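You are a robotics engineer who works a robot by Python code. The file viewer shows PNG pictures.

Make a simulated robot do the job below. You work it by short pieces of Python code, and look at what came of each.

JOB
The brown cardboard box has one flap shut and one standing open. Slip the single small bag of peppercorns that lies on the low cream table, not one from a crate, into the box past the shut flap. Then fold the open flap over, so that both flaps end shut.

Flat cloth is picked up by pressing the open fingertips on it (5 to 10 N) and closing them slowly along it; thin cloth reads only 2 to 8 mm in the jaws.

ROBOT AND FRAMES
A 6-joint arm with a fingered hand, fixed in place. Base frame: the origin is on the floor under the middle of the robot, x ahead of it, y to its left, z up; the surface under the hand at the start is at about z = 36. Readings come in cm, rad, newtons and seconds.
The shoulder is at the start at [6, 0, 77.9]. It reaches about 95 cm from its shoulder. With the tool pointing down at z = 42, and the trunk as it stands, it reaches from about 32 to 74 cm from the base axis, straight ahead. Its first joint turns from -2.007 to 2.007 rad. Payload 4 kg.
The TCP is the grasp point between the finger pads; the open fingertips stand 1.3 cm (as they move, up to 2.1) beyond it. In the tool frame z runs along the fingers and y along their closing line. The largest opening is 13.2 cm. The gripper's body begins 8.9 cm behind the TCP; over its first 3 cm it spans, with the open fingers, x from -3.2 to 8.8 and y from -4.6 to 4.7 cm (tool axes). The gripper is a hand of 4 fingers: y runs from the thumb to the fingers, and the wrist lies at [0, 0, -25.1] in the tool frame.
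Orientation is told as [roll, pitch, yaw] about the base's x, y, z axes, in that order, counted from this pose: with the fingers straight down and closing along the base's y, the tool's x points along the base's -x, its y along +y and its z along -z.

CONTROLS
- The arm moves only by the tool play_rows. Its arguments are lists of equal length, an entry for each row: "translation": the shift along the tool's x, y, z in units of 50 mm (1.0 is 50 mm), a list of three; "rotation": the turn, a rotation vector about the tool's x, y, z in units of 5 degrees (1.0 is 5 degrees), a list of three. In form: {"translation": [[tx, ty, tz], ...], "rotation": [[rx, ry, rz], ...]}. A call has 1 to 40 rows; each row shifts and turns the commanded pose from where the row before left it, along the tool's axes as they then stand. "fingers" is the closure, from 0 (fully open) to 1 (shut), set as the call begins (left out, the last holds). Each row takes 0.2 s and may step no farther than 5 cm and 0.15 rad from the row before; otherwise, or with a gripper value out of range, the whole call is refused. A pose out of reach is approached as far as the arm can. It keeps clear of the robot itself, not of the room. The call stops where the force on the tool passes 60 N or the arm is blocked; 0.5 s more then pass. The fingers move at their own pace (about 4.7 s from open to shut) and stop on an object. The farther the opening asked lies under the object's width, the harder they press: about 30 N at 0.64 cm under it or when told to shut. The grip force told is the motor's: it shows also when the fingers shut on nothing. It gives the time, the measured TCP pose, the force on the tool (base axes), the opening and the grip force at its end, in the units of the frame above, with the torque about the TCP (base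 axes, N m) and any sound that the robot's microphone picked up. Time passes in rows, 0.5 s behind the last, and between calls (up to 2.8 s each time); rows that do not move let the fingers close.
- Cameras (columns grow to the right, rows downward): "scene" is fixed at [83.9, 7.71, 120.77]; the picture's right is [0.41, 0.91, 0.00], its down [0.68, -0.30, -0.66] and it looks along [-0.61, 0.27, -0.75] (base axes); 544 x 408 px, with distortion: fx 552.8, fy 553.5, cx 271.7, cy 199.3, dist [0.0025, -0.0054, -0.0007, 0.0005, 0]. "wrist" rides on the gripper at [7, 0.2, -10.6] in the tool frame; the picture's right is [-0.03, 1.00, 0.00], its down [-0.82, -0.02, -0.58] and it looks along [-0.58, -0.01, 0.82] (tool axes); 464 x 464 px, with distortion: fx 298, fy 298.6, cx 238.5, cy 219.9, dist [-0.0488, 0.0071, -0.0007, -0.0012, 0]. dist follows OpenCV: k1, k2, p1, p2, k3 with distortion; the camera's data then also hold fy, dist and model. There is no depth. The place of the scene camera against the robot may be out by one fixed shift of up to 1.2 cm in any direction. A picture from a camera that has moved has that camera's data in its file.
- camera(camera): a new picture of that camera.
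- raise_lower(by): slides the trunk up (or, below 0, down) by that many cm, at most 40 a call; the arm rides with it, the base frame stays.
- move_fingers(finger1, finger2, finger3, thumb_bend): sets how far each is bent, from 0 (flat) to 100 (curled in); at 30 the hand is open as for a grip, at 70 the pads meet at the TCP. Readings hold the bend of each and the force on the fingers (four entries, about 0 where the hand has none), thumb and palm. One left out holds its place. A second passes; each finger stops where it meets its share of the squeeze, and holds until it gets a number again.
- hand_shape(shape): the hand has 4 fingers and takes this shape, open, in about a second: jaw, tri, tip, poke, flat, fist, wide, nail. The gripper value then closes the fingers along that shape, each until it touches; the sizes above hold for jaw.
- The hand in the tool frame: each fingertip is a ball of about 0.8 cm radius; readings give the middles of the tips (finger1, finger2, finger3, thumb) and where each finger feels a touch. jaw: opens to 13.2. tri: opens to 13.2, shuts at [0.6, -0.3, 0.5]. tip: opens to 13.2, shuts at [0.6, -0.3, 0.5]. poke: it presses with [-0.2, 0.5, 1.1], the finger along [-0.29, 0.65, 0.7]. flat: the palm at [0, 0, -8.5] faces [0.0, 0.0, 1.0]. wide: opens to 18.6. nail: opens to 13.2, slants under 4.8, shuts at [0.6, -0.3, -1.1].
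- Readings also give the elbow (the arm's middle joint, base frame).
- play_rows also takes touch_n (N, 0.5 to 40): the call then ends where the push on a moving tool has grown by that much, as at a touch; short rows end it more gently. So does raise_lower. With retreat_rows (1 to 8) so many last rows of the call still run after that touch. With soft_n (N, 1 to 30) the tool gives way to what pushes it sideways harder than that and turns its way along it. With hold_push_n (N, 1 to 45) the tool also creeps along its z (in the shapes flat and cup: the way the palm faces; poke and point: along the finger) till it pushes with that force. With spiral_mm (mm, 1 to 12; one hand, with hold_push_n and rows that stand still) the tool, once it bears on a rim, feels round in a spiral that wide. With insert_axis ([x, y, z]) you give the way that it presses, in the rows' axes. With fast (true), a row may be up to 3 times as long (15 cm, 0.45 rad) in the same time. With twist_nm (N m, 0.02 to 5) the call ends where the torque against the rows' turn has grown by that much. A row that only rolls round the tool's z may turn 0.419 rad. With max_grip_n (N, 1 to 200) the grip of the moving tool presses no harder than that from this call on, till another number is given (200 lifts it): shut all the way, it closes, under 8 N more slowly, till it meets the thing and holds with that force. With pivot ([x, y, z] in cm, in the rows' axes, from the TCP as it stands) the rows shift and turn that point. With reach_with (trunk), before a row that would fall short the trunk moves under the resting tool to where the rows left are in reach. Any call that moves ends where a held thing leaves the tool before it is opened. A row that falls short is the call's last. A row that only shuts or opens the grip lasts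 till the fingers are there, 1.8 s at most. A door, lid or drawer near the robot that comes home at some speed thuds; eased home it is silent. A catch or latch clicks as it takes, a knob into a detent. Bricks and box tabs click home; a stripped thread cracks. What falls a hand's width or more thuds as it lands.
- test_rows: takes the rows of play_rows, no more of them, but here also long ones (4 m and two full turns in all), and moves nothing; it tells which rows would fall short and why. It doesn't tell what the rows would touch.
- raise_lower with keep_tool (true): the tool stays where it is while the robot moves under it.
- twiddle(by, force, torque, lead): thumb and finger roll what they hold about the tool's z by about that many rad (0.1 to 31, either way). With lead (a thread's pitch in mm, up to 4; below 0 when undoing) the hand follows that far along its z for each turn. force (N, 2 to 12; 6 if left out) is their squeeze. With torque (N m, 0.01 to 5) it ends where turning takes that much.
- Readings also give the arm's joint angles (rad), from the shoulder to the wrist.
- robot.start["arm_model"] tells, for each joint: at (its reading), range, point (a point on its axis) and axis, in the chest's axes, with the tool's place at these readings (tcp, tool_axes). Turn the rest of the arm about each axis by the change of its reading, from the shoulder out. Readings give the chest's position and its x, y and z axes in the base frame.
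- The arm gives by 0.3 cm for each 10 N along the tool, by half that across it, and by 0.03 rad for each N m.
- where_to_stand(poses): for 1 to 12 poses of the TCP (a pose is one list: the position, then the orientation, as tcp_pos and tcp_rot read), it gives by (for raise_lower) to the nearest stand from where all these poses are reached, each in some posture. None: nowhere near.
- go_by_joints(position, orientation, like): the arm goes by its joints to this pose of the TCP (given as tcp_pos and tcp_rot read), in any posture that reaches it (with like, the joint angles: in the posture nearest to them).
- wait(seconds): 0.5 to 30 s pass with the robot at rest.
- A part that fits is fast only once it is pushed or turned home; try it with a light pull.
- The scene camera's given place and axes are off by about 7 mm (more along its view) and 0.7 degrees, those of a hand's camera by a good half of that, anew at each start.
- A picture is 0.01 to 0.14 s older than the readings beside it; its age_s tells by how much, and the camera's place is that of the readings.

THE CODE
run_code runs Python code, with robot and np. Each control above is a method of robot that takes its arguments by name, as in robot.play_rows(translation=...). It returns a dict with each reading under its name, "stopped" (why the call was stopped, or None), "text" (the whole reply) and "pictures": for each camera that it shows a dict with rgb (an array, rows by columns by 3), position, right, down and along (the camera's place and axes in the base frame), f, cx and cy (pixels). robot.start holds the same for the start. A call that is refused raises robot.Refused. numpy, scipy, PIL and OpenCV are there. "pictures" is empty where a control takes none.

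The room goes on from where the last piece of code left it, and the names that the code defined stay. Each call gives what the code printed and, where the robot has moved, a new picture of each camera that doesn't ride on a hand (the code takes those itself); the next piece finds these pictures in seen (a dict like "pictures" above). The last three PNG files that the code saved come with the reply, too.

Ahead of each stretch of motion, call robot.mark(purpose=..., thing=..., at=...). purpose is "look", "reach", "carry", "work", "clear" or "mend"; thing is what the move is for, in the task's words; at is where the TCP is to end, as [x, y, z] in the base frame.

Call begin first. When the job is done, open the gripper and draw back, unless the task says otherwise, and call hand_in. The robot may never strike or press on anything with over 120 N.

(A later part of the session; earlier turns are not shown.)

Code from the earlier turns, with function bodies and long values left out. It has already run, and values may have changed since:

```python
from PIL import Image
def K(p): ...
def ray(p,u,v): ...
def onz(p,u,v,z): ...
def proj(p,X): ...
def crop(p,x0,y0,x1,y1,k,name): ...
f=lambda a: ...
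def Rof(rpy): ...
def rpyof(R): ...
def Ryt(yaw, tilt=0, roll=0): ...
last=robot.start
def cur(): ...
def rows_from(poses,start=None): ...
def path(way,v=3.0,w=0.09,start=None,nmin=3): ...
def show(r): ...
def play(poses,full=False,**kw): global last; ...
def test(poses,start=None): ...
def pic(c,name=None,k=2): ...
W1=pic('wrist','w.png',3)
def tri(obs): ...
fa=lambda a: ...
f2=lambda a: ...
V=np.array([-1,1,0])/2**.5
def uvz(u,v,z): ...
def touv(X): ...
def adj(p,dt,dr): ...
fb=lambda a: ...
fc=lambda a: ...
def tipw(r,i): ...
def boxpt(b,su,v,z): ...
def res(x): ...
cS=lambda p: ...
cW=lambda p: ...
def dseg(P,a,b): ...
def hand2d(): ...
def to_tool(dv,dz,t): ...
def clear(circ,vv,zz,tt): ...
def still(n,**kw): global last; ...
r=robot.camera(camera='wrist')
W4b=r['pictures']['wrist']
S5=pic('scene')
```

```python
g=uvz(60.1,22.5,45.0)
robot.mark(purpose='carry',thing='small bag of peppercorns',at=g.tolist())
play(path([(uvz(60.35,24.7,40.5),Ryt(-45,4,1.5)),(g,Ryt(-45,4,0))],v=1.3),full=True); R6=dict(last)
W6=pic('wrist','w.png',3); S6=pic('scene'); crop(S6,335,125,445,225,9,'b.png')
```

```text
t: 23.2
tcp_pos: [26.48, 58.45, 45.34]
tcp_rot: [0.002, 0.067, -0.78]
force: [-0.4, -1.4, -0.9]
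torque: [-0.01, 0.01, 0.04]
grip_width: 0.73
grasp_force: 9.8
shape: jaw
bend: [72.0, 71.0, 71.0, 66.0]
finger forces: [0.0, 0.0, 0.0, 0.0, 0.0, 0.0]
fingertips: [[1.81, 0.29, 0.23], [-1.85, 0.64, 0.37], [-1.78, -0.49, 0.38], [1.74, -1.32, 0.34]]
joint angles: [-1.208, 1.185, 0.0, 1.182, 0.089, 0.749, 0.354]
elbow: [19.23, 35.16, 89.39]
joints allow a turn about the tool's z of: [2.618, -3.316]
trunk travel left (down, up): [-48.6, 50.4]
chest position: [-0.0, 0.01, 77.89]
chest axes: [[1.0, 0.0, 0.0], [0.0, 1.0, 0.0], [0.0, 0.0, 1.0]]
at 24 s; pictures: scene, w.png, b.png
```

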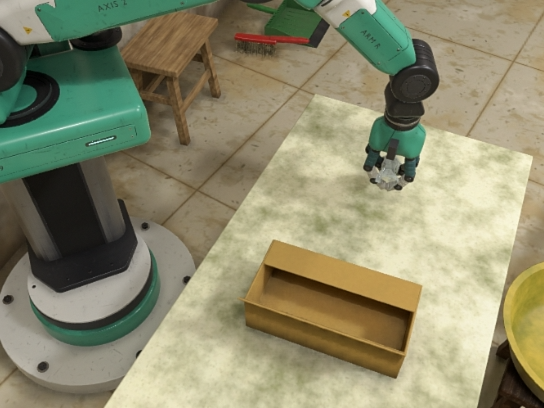

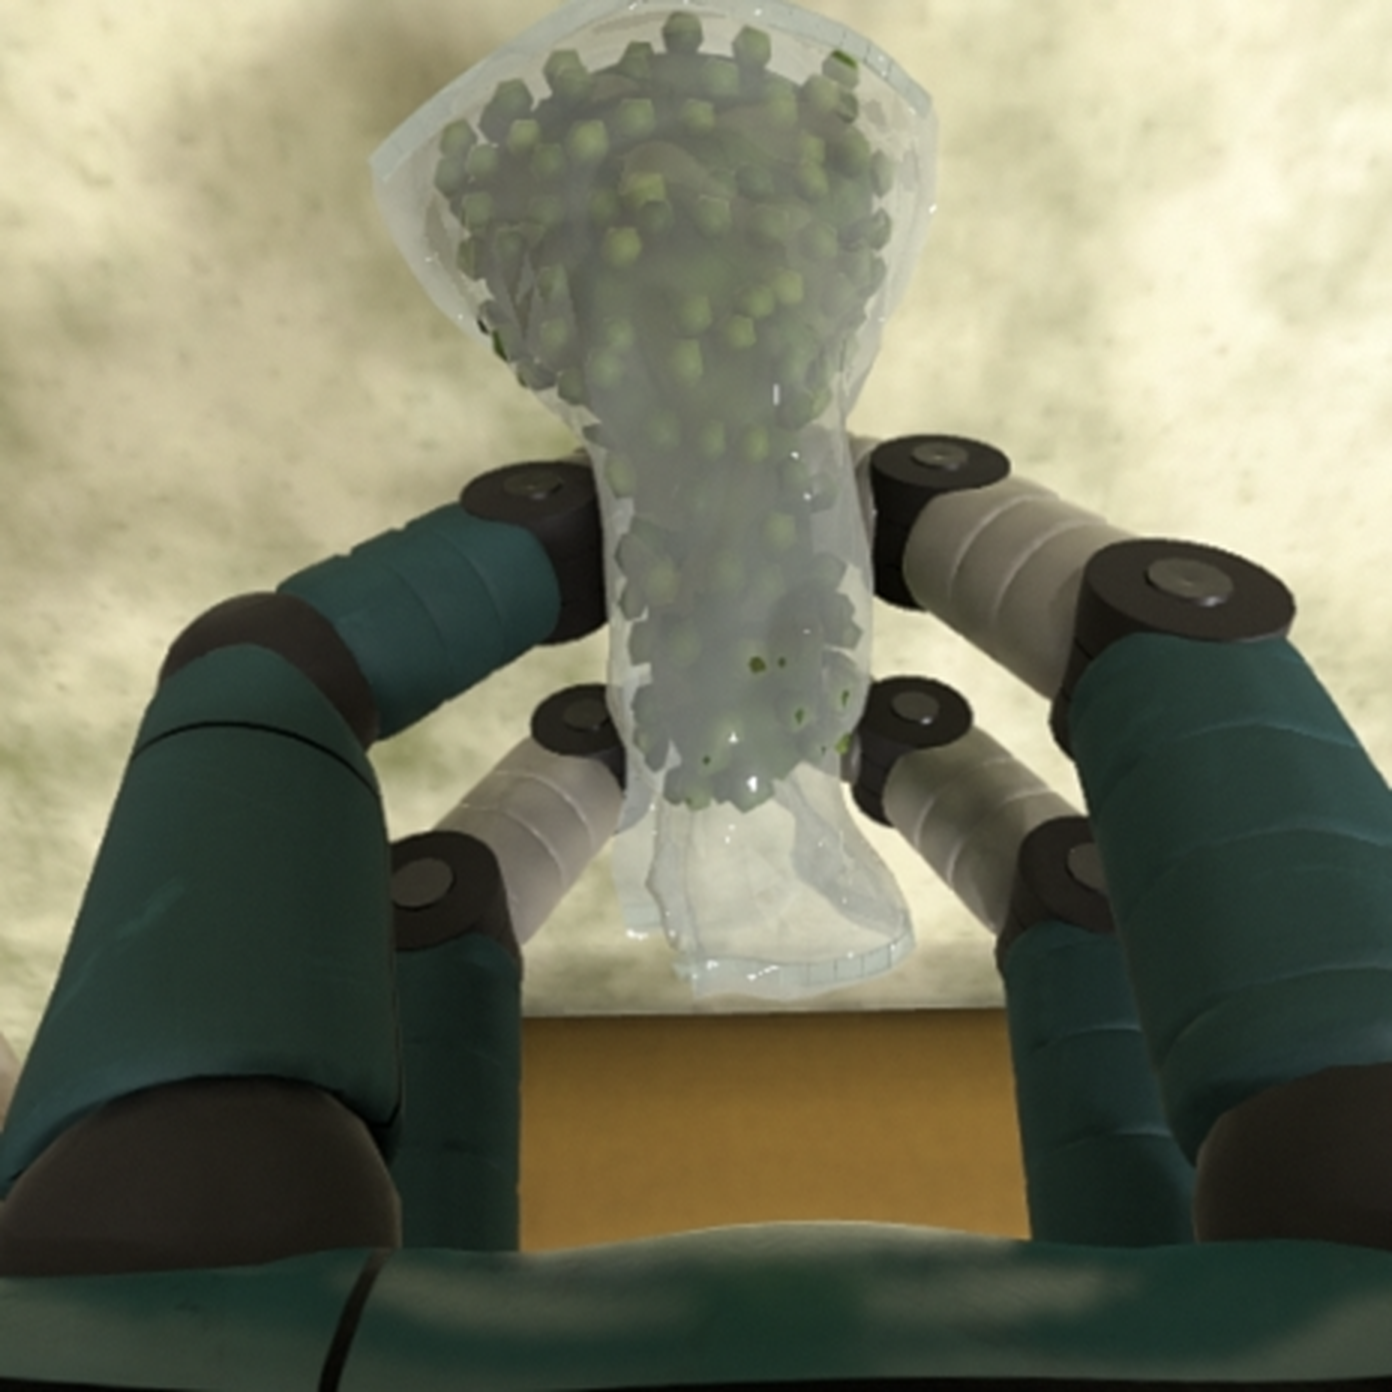

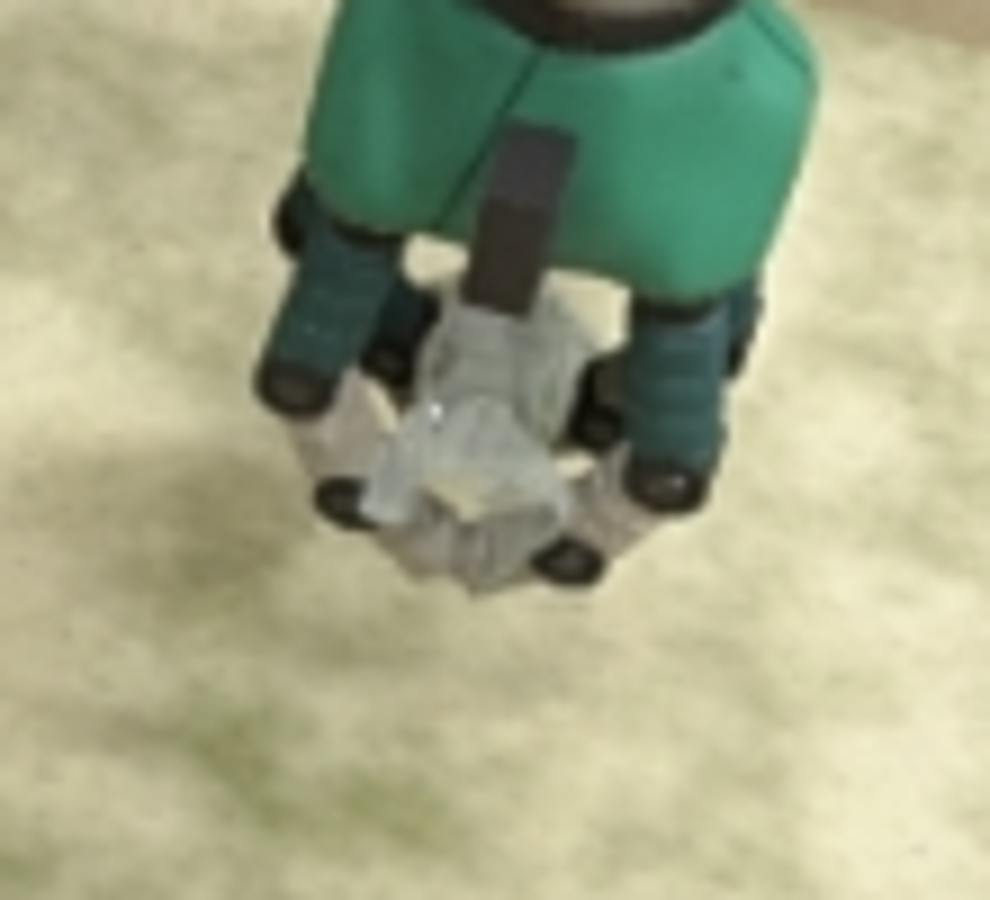

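```python
def intool(r,X): return Rof(r['tcp_rot']).T@(np.array(X)-np.array(r['tcp_pos']))
fd=lambda a:((a[0]+.5)/9-.5+335,(a[1]+.5)/9-.5+125)
for n,a,b in [('hdrR',(568,515),(912,945)),('hdrL',(364,508),(628,932)),('hdrTop',(440,470),(695,985)),('knuckle3',(295,392),(420,882)),('knuckle2',(668,490),(1098,868)),('dist3',(338,500),(588,712)),('dist2',(568,563),(915,706))]:
    X,e=tri([(cS(S6),fd(a)),(cW(W6),f(b))]); print(n,intool(R6,X),e)
def tray(r,p,a):
    p=cW(p); return intool(r,p['position']),Rof(r['tcp_rot']).T@ray(p,*f(a))
for n,a in dict(FL=(372,160),FR=(935,100),FC=(690,-15),p1=(842,65),p2=(552,280),p8=(645,188),p9=(523,135),p4=(757,664)).items():
    o,d=tray(R6,W6,a); print(n,[ (o+d*(z-o[2])/d[2])[:2] for z in (-3,-1,1,3)])
crop(S6,360,150,420,200,18,'b.png')
```

```text
hdrR [-3.39  2.17 -3.13] [0.02, 0.02]
hdrL [-3.96 -1.76 -2.39] [0.03, 0.03]
hdrTop [-3.5  -0.61 -3.6 ] [0.11, 0.11]
knuckle3 [-1.97 -3.96 -3.11] [0.15, 0.15]
knuckle2 [-1.96  4.11 -3.13] [0.24, 0.24]
dist3 [-1.84 -2.46  0.07] [0.1, 0.1]
dist2 [-1.86  2.48  0.05] [0.15, 0.15]
FL [array([ 5.96, -2.76]), array([ 5.79, -3.46]), array([ 5.61, -4.15]), array([ 5.43, -4.85])]
FR [array([6.22, 1.47]), array([6.11, 1.88]), array([6.01, 2.3 ]), array([5.9 , 2.71])]
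FC [array([ 6.96, -0.29]), array([ 7.05, -0.34]), array([ 7.13, -0.39]), array([ 7.22, -0.44])]
p1 [array([6.46, 0.78]), array([6.41, 1.01]), array([6.36, 1.24]), array([6.31, 1.47])]
p2 [array([ 5.04, -1.5 ]), array([ 4.62, -1.87]), array([ 4.2 , -2.24]), array([ 3.79, -2.6 ])]
p8 [array([ 5.69, -0.7 ]), array([ 5.44, -0.86]), array([ 5.19, -1.01]), array([ 4.94, -1.17])]
p9 [array([ 6.08, -1.58]), array([ 5.94, -1.97]), array([ 5.79, -2.36]), array([ 5.64, -2.75])]
p4 [array([1.19, 0.13]), array([-0.24,  0.2 ]), array([-1.68,  0.26]), array([-3.11,  0.32])]
at 24 s; pictures: b.png
```

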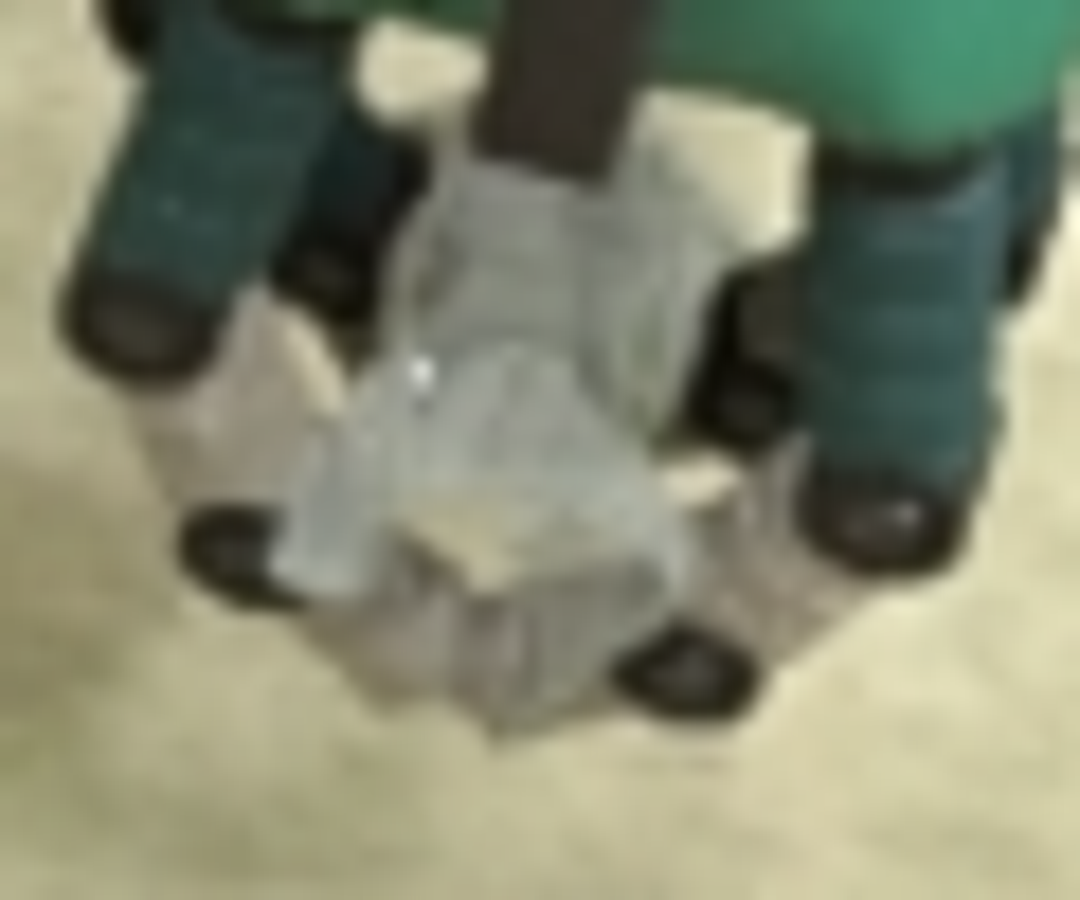

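```python
for a,b in [((1190,577),(1098,868)),((940,455),(915,706)),((535,487),(588,712))]:
    o,d1=tray(R6,W6,a);_,d2=tray(R6,W6,b); h=3.6/(d1[0]/d1[2]-d2[0]/d2[2]); print(o+d1*h/d1[2],o+d2*h/d2[2])
def hand2d():
    c=[]
    for xx in(-1.8,1.8):
        for zz in np.arange(.4,-9,-.6): c.append((xx,zz,np.interp(-zz,[-.5,3,8.5],[.9,1.1,1.3])))
    for xx in np.arange(-4.5,8.6,1.): c.append((xx,-9.3,.5))
    return c
bagc=[(-3.7,-3,.5),(-3.9,-2,.4),(-4,-.8,.3),(1,-2.3,1.3),(2.5,-2.1,1.3),(4,-1.5,1.3),(5.3,-.9,1.2),(6.4,-.4,.7),(5.5,.7,.4),(4,.3,.4)]
gv=np.arange(-13,-5,.15);gz=np.arange(38,54,.15);gt=np.arange(-42,12,1.5)
G=(gv[:,None,None],gz[None,:,None],gt[None,None,:])
Dh=clear(hand2d(),*G); Db=clear(bagc,*G)
for z in np.arange(52,37.9,-.75):
    j=np.argmin(abs(gz-z)); row=[]
    for t in (-39,-30,-21,-12,-3):
        k=np.argmin(abs(gt-t)); sc=np.minimum(Dh[:,j,k]-.45,0)*5+np.minimum(Db[:,j,k],1)+.01*Dh[:,j,k]; 
        ok=gv[Dh[:,j,k]>.4]
        row.append('%d: %s'%(t,'[%.1f %.1f]'%(ok.min(),ok.max()) if len(ok) else '   none   '))
    print(round(z,2),' | '.join(row))
for t in (-39,-30,-21,-12):
    tt=np.radians(t); print(t,[(round(a*np.cos(tt)+b*np.sin(tt)+r,1),round(a*np.sin(tt)-b*np.cos(tt),1)) for a,b,r in bagc[4:9]])
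```

```text
[ 2.79  3.76 -4.13] [-0.81  3.77 -4.13]
[ 2.65  2.28 -1.07] [-0.95  2.34 -1.07]
[ 2.02 -2.55 -0.26] [-1.58 -2.29 -0.26]
52.0 -39: [-13.0 -5.0] | -30: [-13.0 -5.0] | -21: [-13.0 -5.0] | -12: [-13.0 -5.0] | -3: [-13.0 -5.0]
51.25 -39: [-13.0 -5.0] | -30: [-13.0 -5.0] | -21: [-13.0 -5.0] | -12: [-13.0 -5.0] | -3: [-13.0 -5.0]
50.5 -39: [-13.0 -5.0] | -30: [-13.0 -5.0] | -21: [-13.0 -5.0] | -12: [-11.5 -5.0] | -3: [-11.2 -5.0]
49.75 -39: [-11.8 -5.0] | -30: [-11.3 -5.0] | -21: [-11.0 -5.0] | -12: [-10.9 -5.0] | -3: [-10.7 -5.0]
49.0 -39: [-11.2 -5.0] | -30: [-10.9 -5.0] | -21: [-10.6 -5.0] | -12: [-10.4 -5.0] | -3: [-10.3 -5.0]
48.25 -39: [-10.7 -5.0] | -30: [-10.4 -5.0] | -21: [-10.1 -5.0] | -12: [-10.0 -5.0] | -3: [-9.8 -5.0]
47.5 -39: [-10.3 -5.0] | -30: [-10.0 -5.0] | -21: [-9.7 -5.0] | -12: [-9.5 -5.0] | -3: [-9.4 -5.0]
46.75 -39: [-9.8 -6.4] | -30: [-9.5 -6.4] | -21: [-9.2 -6.1] | -12: [-9.1 -5.0] | -3: [-8.9 -5.0]
46.0 -39: [-9.2 -7.0] | -30: [-9.1 -7.0] | -21: [-8.8 -7.0] | -12: [-8.6 -7.0] | -3: [-8.5 -6.8]
45.25 -39: [-8.8 -7.7] | -30: [-8.6 -7.4] | -21: [-8.3 -7.3] | -12: [-8.2 -7.3] | -3: [-8.0 -7.3]
44.5 -39: [-8.3 -8.3] | -30: [-8.2 -7.9] | -21: [-8.0 -7.6] | -12: [-7.9 -7.4] | -3: [-7.9 -7.4]
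43.75 -39:    none    | -30:    none    | -21:    none    | -12: [-7.9 -7.7] | -3: [-7.9 -7.4]
43.0 -39:    none    | -30:    none    | -21:    none    | -12: [-7.9 -7.9] | -3: [-7.9 -7.6]
42.25 -39:    none    | -30:    none    | -21:    none    | -12:    none    | -3: [-7.9 -7.6]
41.5 -39:    none    | -30:    none    | -21:    none    | -12:    none    | -3: [-7.9 -7.7]
40.75 -39:    none    | -30:    none    | -21:    none    | -12:    none    | -3: [-7.9 -7.7]
40.0 -39:    none    | -30:    none    | -21:    none    | -12:    none    | -3: [-7.9 -7.9]
39.25 -39:    none    | -30:    none    | -21:    none    | -12:    none    | -3: [-7.9 -7.9]
38.5 -39:    none    | -30:    none    | -21:    none    | -12:    none    | -3:    none   
-39 [(np.float64(4.6), np.float64(0.1)), (np.float64(5.4), np.float64(-1.4)), (np.float64(5.9), np.float64(-2.6)), (np.float64(5.9), np.float64(-3.7)), (np.float64(4.2), np.float64(-4.0))]
-30 [(np.float64(4.5), np.float64(0.6)), (np.float64(5.5), np.float64(-0.7)), (np.float64(6.2), np.float64(-1.9)), (np.float64(6.4), np.float64(-2.9)), (np.float64(4.8), np.float64(-3.4))]
-21 [(np.float64(4.4), np.float64(1.1)), (np.float64(5.6), np.float64(-0.0)), (np.float64(6.5), np.float64(-1.1)), (np.float64(6.8), np.float64(-1.9)), (np.float64(5.3), np.float64(-2.6))]
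-12 [(np.float64(4.2), np.float64(1.5)), (np.float64(5.5), np.float64(0.6)), (np.float64(6.6), np.float64(-0.2)), (np.float64(7.0), np.float64(-0.9)), (np.float64(5.6), np.float64(-1.8))]
at 24 s; pictures: none, as the robot has not moved
```

```python
g=uvz(58,-10.2,49.6)
pp=path([(uvz(59.3,10,51),Ryt(-45,0)),(uvz(58.3,-4,52),Ryt(-45,-14)),(g,Ryt(-45,-35))],v=2.6,w=.06)
ins=[(uvz(58,v_,z_),Ryt(-45,t_)) for v_,z_,t_ in [(-10.1,48,-35),(-9.35,46.5,-34),(-8.45,45.2,-29),(-7.9,44.2,-20),(-7.75,43,-9),(-7.6,41.5,-2),(-7.55,38.8,0)]]
print(len(pp)); T,Q=rows_from(pp+ins); tr=robot.test_rows(translation=T,rotation=Q); print(tr['text'])
if 'every row' in tr['text']:
    robot.mark(purpose='carry',thing='small bag of peppercorns',at=g.tolist())
    play(pp); R7=dict(last); print(touv(last['tcp_pos']))
    W7=pic('wrist','w.png',3); S7=pic('scene'); crop(S7,230,195,440,390,6,'b.png')
```

```text
22
every row is in reach
fingertips at the last pose, as now bent (base frame): [[45.4, 37.1, 38.3], [48.0, 34.7, 38.2], [47.3, 33.9, 38.2], [44.1, 35.9, 38.2]]
{'t': 29.4, 'stopped': None, 'tcp_pos': [48.34, 33.77, 49.33], 'tcp_rot': [0.0, -0.61, -0.789], 'force': [1.2, 0.5, -1.3], 'torque': [-0.03, -0.03, -0.03], 'grip_width': 0.67, 'grasp_force': 9.5}
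[ 58.06 -10.3   49.33]
at 30 s; pictures: scene, w.png, b.png
```

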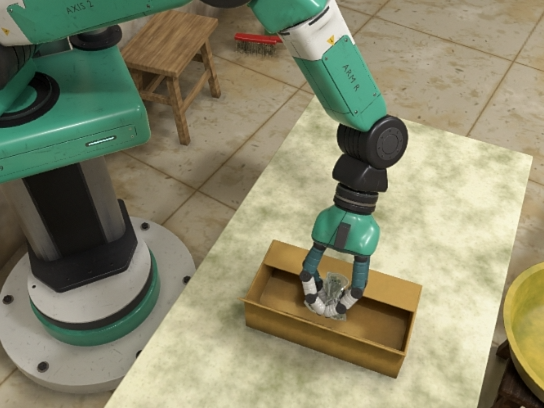

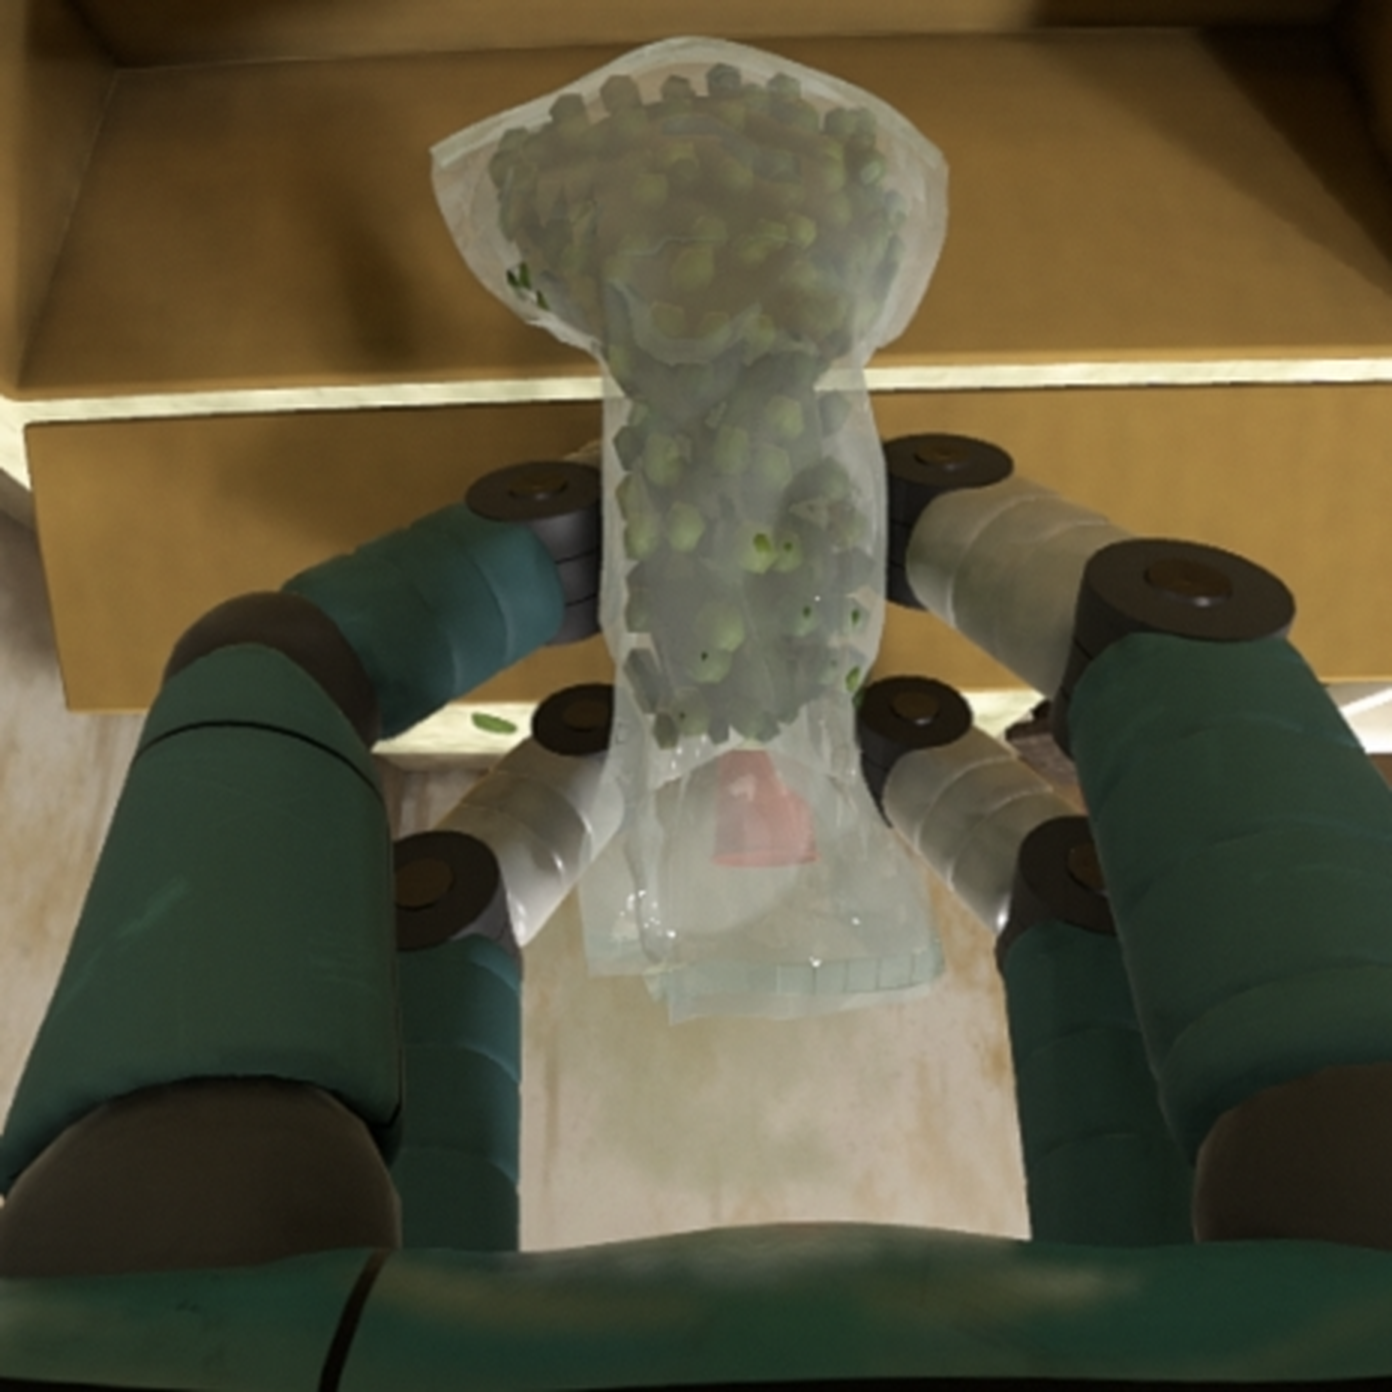

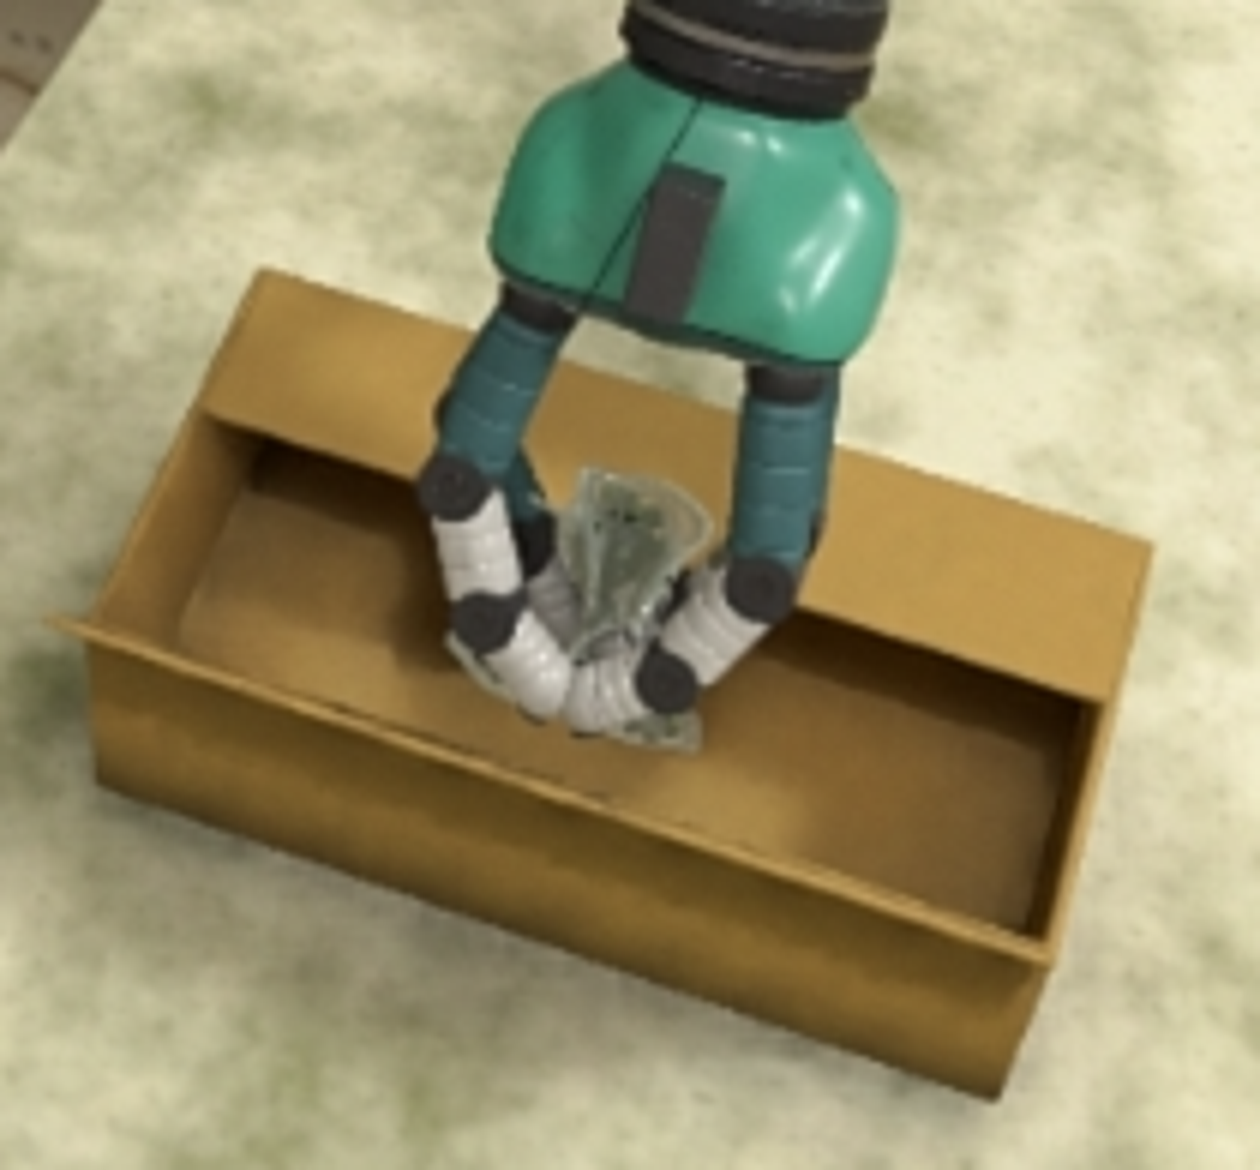

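```python
fe=lambda a:((a[0]+.5)/6-.5+230,(a[1]+.5)/6-.5+195)
X,e=tri([(cS(S7),fe((697,752))),(cW(W7),f((946,160)))]); print('FR',touv(X),intool(R7,X),e)
for n,a,b in [('floorL',(467,559),(117,68)),('hingeL',(418,666),(24,424)),('tipL',(396,795),(68,713)),('rimInL',(424,651),(19,385))]:
    X,e=tri([(cW(W1),f(a)),(cW(W7),f(b))]); print(n,touv(X),e)
for a,z in [((117,68),36.3),((1200,30),36.3),((19,385),44.15),((400,381),44.15),((1300,360),44.15)]: print(touv(onz(cW(W7),*f(a),z)))
```

```text
FR [61.09 -8.27 42.99] [5.31 3.02 4.02] [0.22, 0.22]
floorL [ 44.84 -11.66  35.48] [0.21, 0.21]
hingeL [ 44.86 -11.91  44.35] [0.02, 0.02]
tipL [ 45.08 -14.42  49.22] [0.01, 0.01]
rimInL [ 45.   -11.47  43.85] [0.05, 0.05]
[ 45.44 -10.84  36.3 ]
[ 67.86 -10.97  36.3 ]
[ 45.38 -11.03  44.15]
[ 52.21 -11.41  44.15]
[ 68.16 -11.49  44.15]
at 30 s; pictures: none, as the robot has not moved
```

```python
ins=[(uvz(58,v_,z_),Ryt(-45,t_)) for v_,z_,t_ in [(-9.75,47.9,-34),(-9.05,46.5,-32),(-8.3,45.2,-26),(-7.85,44.2,-17),(-7.75,43,-7),(-7.6,41.5,0),(-7.55,39.6,1)]]
robot.mark(purpose='carry',thing='small bag of peppercorns',at=ins[-1][0].tolist())
pp=path(ins,v=.9,w=.06); print(len(pp))
play(pp,touch_n=5,full=True); R8=dict(last); print(touv(last['tcp_pos']))
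W8=pic('wrist','w.png',3); S8=pic('scene'); crop(S8,230,195,440,390,6,'b.png')
```

```text
19
t: 35.7
tcp_pos: [46.17, 35.64, 39.82]
tcp_rot: [-0.003, 0.014, -0.784]
force: [0.1, -0.3, 1.9]
torque: [0.0, 0.0, 0.0]
grip_width: 0.35
grasp_force: 8.3
shape: jaw
bend: [71.0, 71.0, 71.0, 67.0]
finger forces: [0.0, 0.1, 0.1, 0.0, 0.1, 0.1]
fingertips: [[1.8, 0.62, 0.51], [-1.83, 0.54, 0.51], [-1.78, -0.64, 0.42], [1.86, -1.23, 0.52]]
joint angles: [-0.719, 1.155, 0.0, 1.531, 0.031, 0.459, -0.096]
elbow: [33.99, 24.39, 90.48]
joints allow a turn about the tool's z of: [3.142, -2.793]
trunk travel left (down, up): [-48.6, 50.4]
chest position: [-0.0, 0.01, 77.89]
chest axes: [[1.0, 0.0, 0.0001], [0.0, 1.0, 0.0001], [-0.0001, -0.0001, 1.0]]
[57.85 -7.45 39.82]
at 36 s; pictures: scene, w.png, b.png
```

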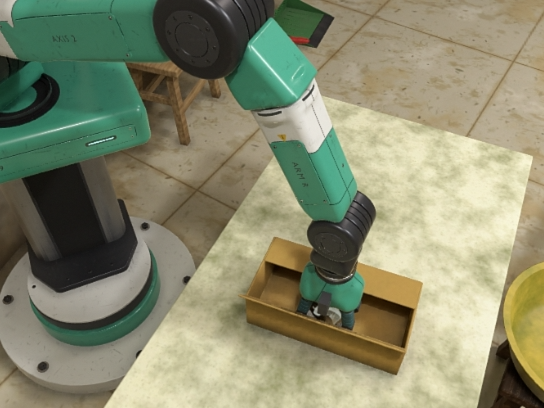

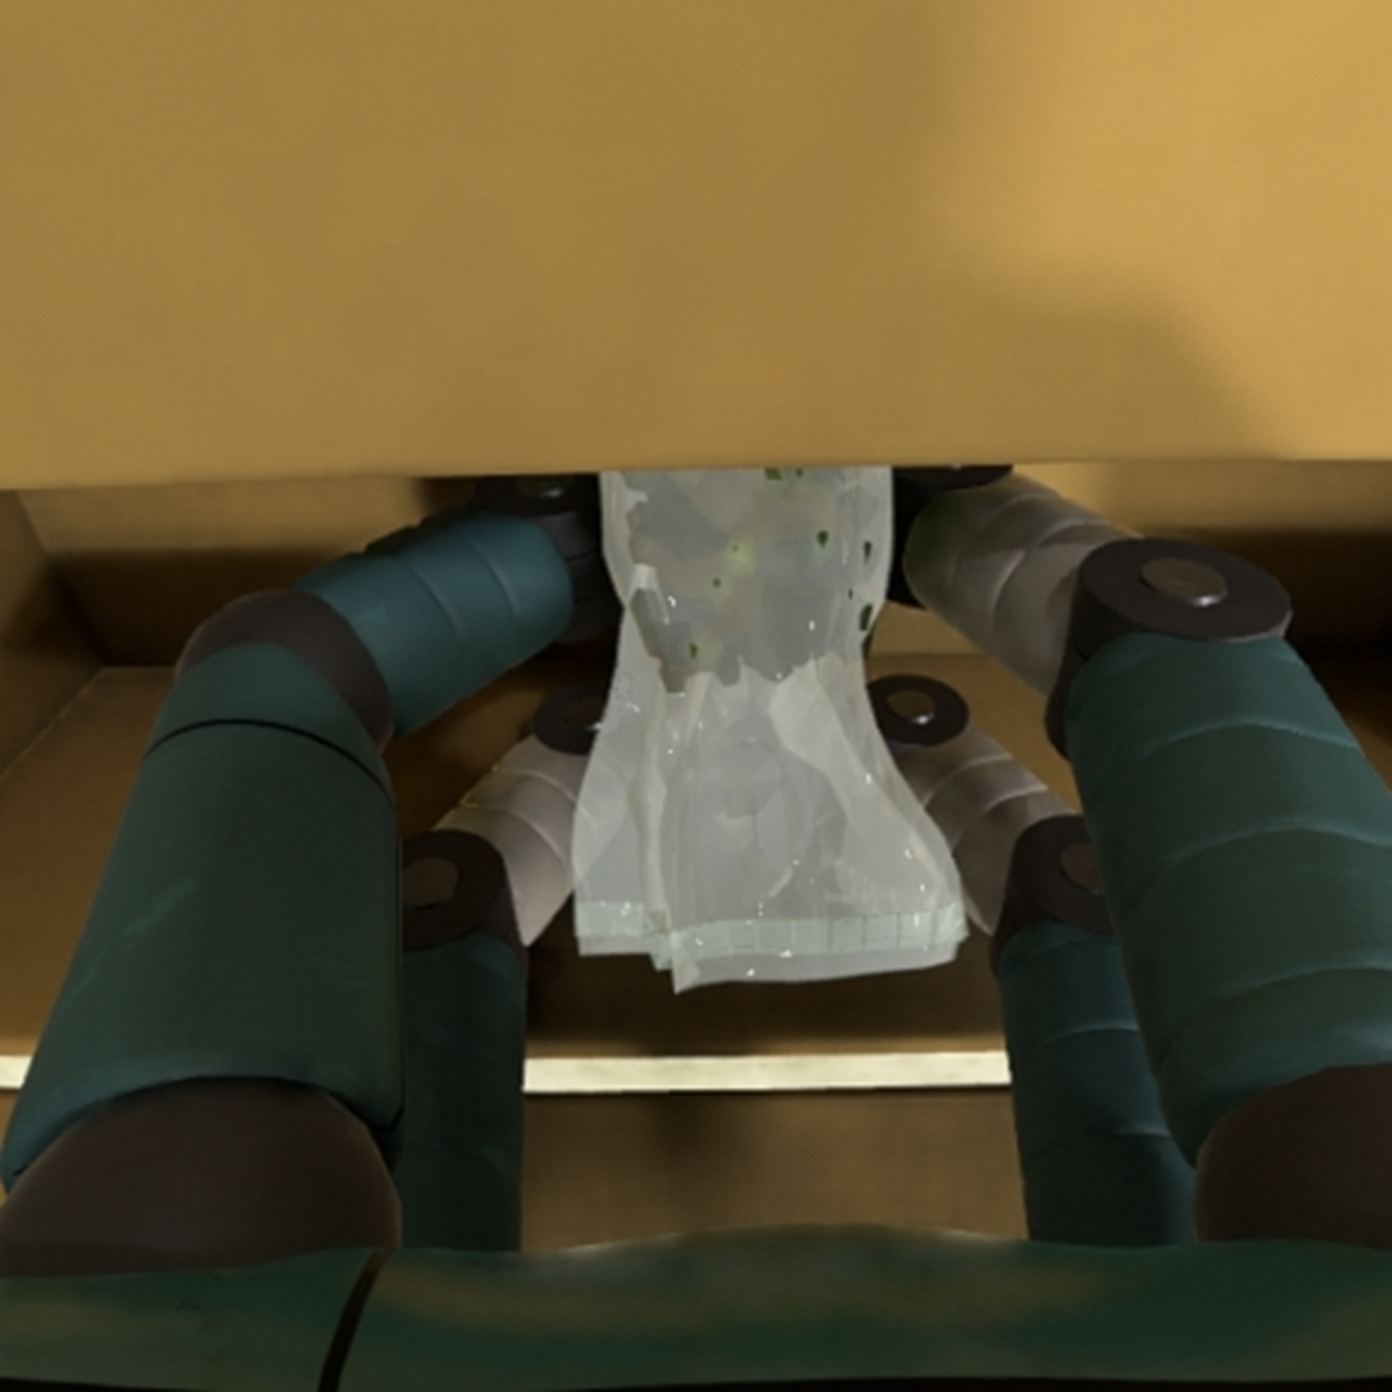

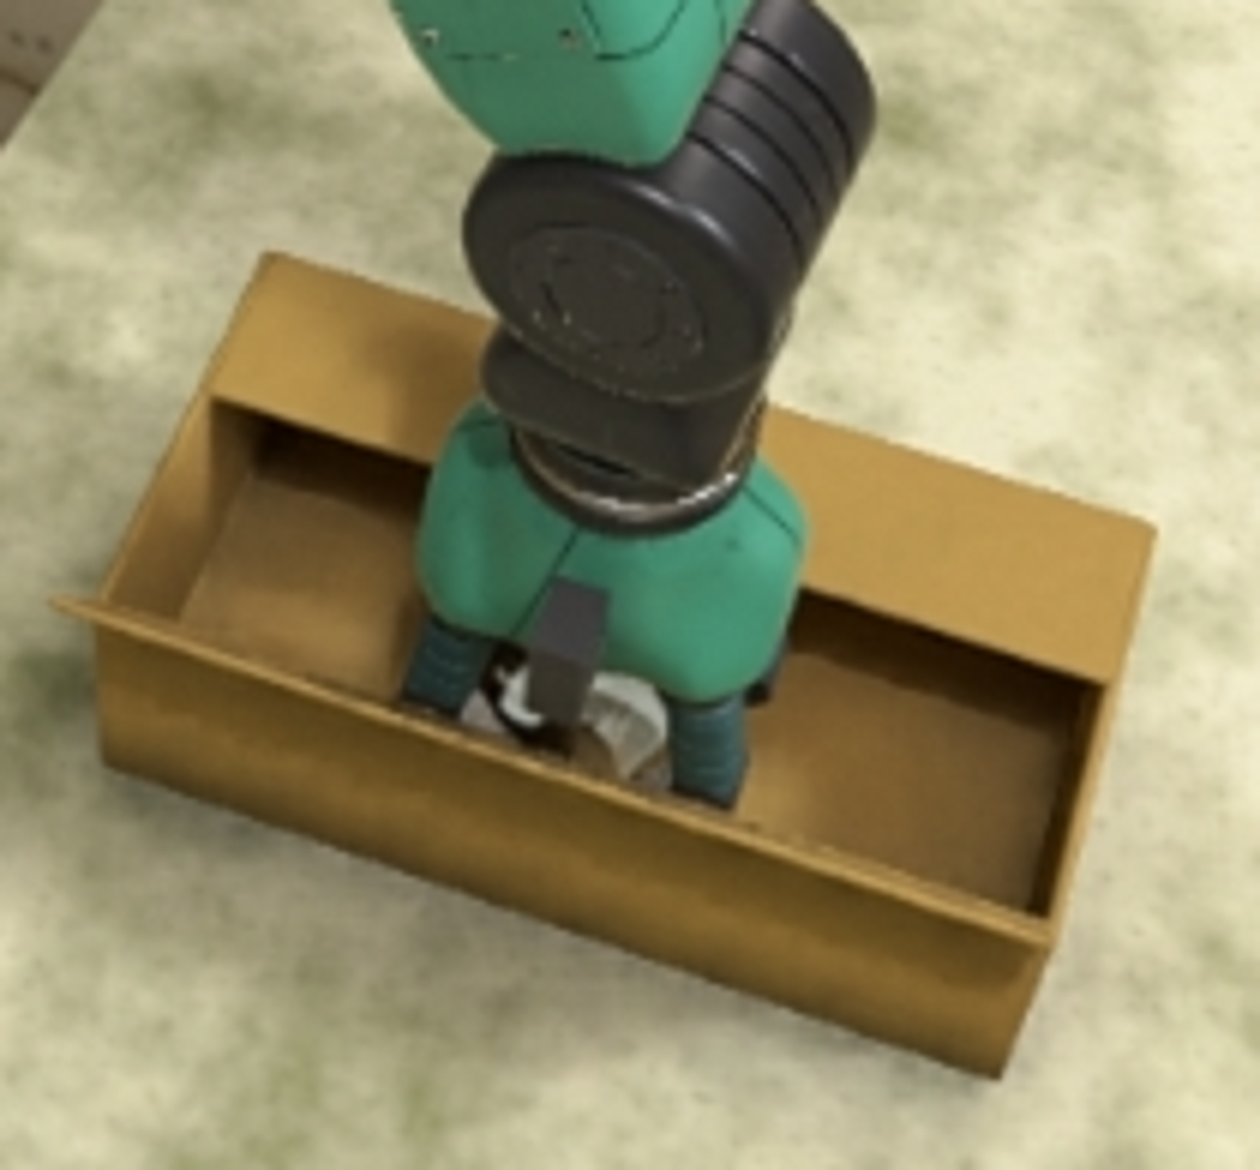

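```python
for a in [(268,252),(1157,528),(1110,686),(212,396)]: print(touv(onz(cS(S8),*fe(a),44.44)))
print('flap edge by wrist',touv(onz(cW(W8),*f((700,470)),44.44)))
g=uvz(57.85,-7.1,38.5)
robot.mark(purpose='carry',thing='small bag of peppercorns',at=g.tolist())
r=play(path([(g,Ryt(-45,0))],v=.6),touch_n=5); print(touv(last['tcp_pos']))
robot.mark(purpose='clear',thing='small bag of peppercorns',at=g.tolist())
still(9,fingers=0.22)
W9=pic('wrist','w.png',3); S9=pic('scene'); crop(S9,230,195,440,390,6,'b.png')
```

```text
[44.85  2.02 44.44]
[70.76  1.95 44.44]
[70.53 -3.38 44.44]
[45.2  -3.31 44.44]
flap edge by wrist [57.36 -3.29 44.44]
{'t': 37.5, 'stopped': None, 'tcp_pos': [45.95, 35.86, 38.37], 'tcp_rot': [-0.001, 0.006, -0.784], 'force': [1.5, -0.2, 2.3], 'torque': [0.03, 0.05, 0.02], 'grip_width': 0.3, 'grasp_force': 9.9}
[57.85 -7.13 38.37]
t: 40.5
tcp_pos: [45.87, 35.79, 38.27]
tcp_rot: [0.002, 0.006, -0.785]
force: [0.2, -0.2, -0.6]
mean force: [0.09, -0.22, 0.24]
torque: [-0.03, 0.02, 0.01]
grip_width: 10.13
grasp_force: 0.1
shape: jaw
bend: [39.0, 39.0, 39.0, 40.0]
finger forces: [0.1, 0.1, 0.0, 0.0, 0.0, 0.0]
fingertips: [[1.79, 5.92, 0.56], [-1.87, 5.88, 0.46], [-1.8, -5.89, 0.45], [1.96, -5.86, 0.53]]
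joint angles: [-0.73, 1.187, 0.0, 1.518, 0.012, 0.436, -0.07]
elbow: [34.1, 25.27, 89.03]
joints allow a turn about the tool's z of: [2.967, -2.967]
trunk travel left (down, up): [-48.6, 50.4]
chest position: [-0.0, 0.01, 77.89]
chest axes: [[1.0, 0.0, 0.0], [0.0, 1.0, 0.0], [0.0, 0.0, 1.0]]
at 41 s; pictures: scene, w.png, b.png
```

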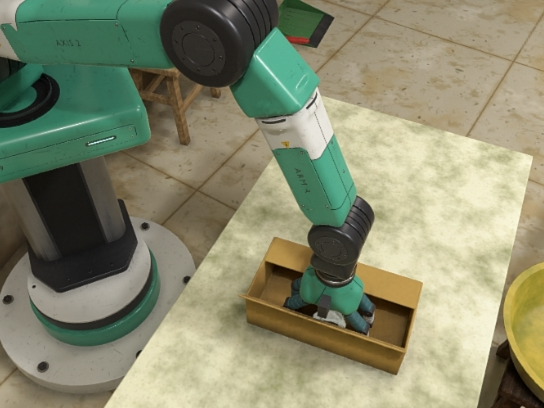

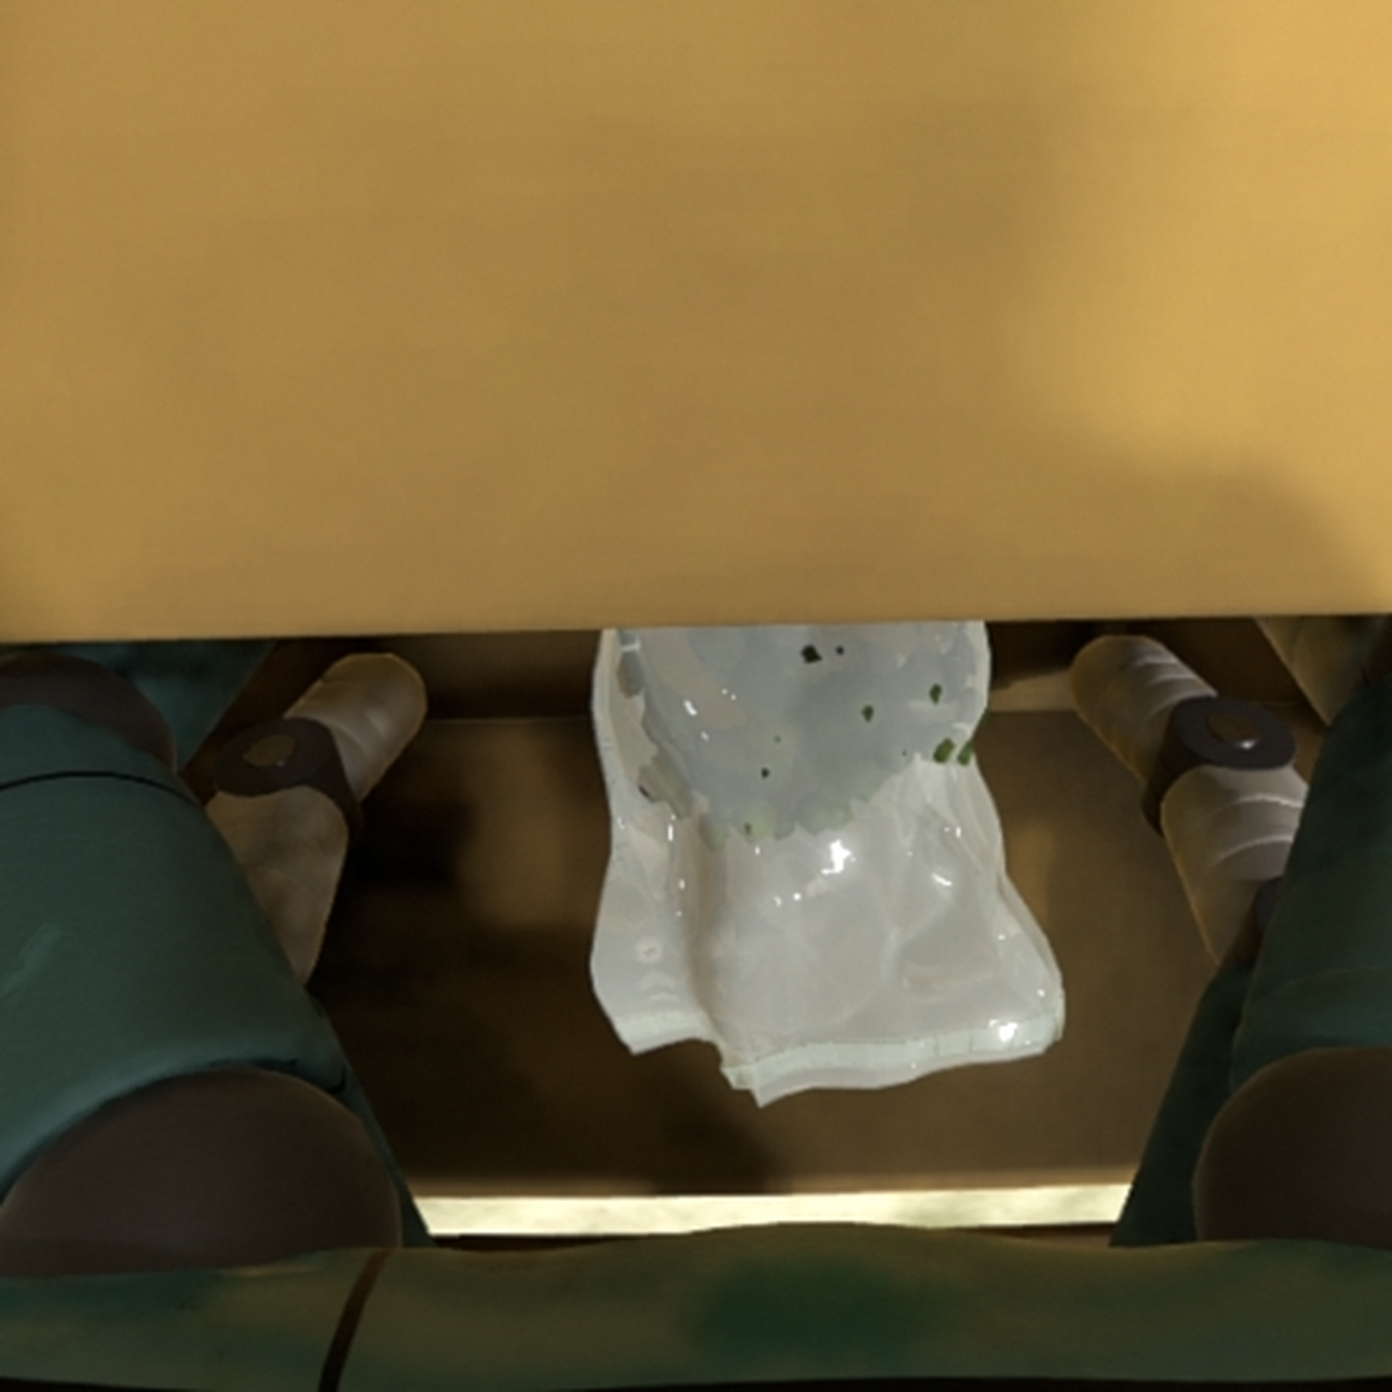

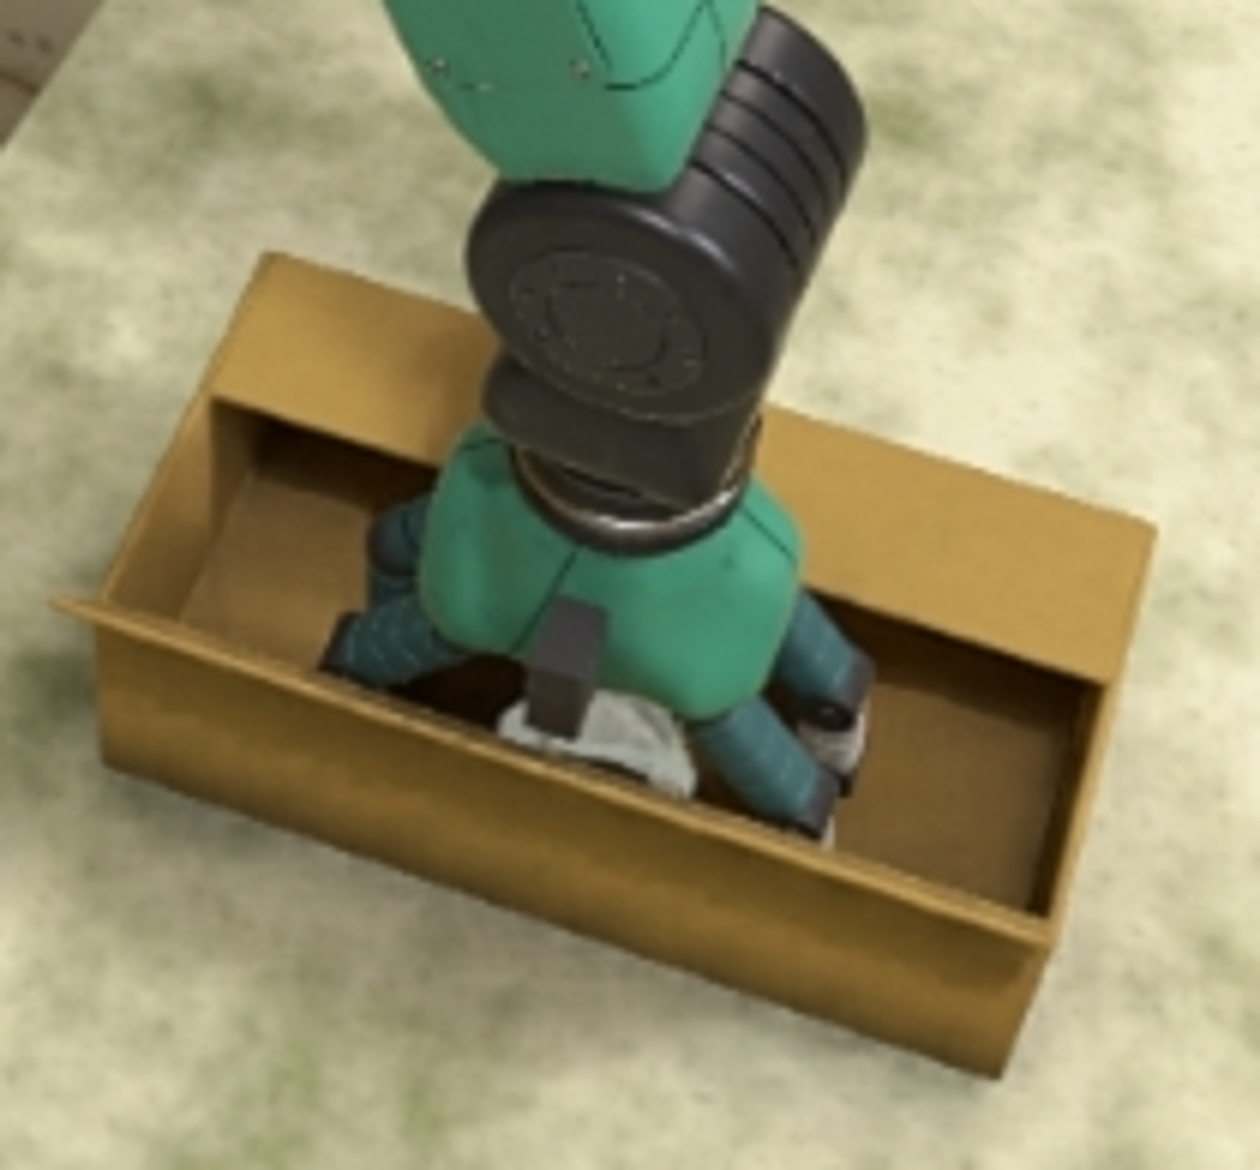

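```python
W9=pic('wrist','w.png',3)
acc=np.mean([pic('scene')['rgb'].astype(float) for i in range(4)],0); S9=dict(S9); S9['rgb']=acc.astype(np.uint8)
from PIL import ImageDraw
im=crop(S9,300,290,365,340,20,'b.png'); dr=ImageDraw.Draw(im)
for a,col in [((635,1052),'red'),((760,1105),'blue'),((900,1080),'yellow'),((1058,1035),'lime')]:
    for z in (40,41,42,43,44,45):
        X=onz(cW(W9),*f(a),z); q=(proj(cS(S9),X)[0]-[300,290]+.5)*20
        dr.ellipse([q[0]-3,q[1]-3,q[0]+3,q[1]+3],fill=col); dr.text((q[0]+5,q[1]),'%d v%.1f'%(z,X@V),fill=col)
im.save('b.png')
```

```text
at 41 s; pictures: w.png, b.png
```

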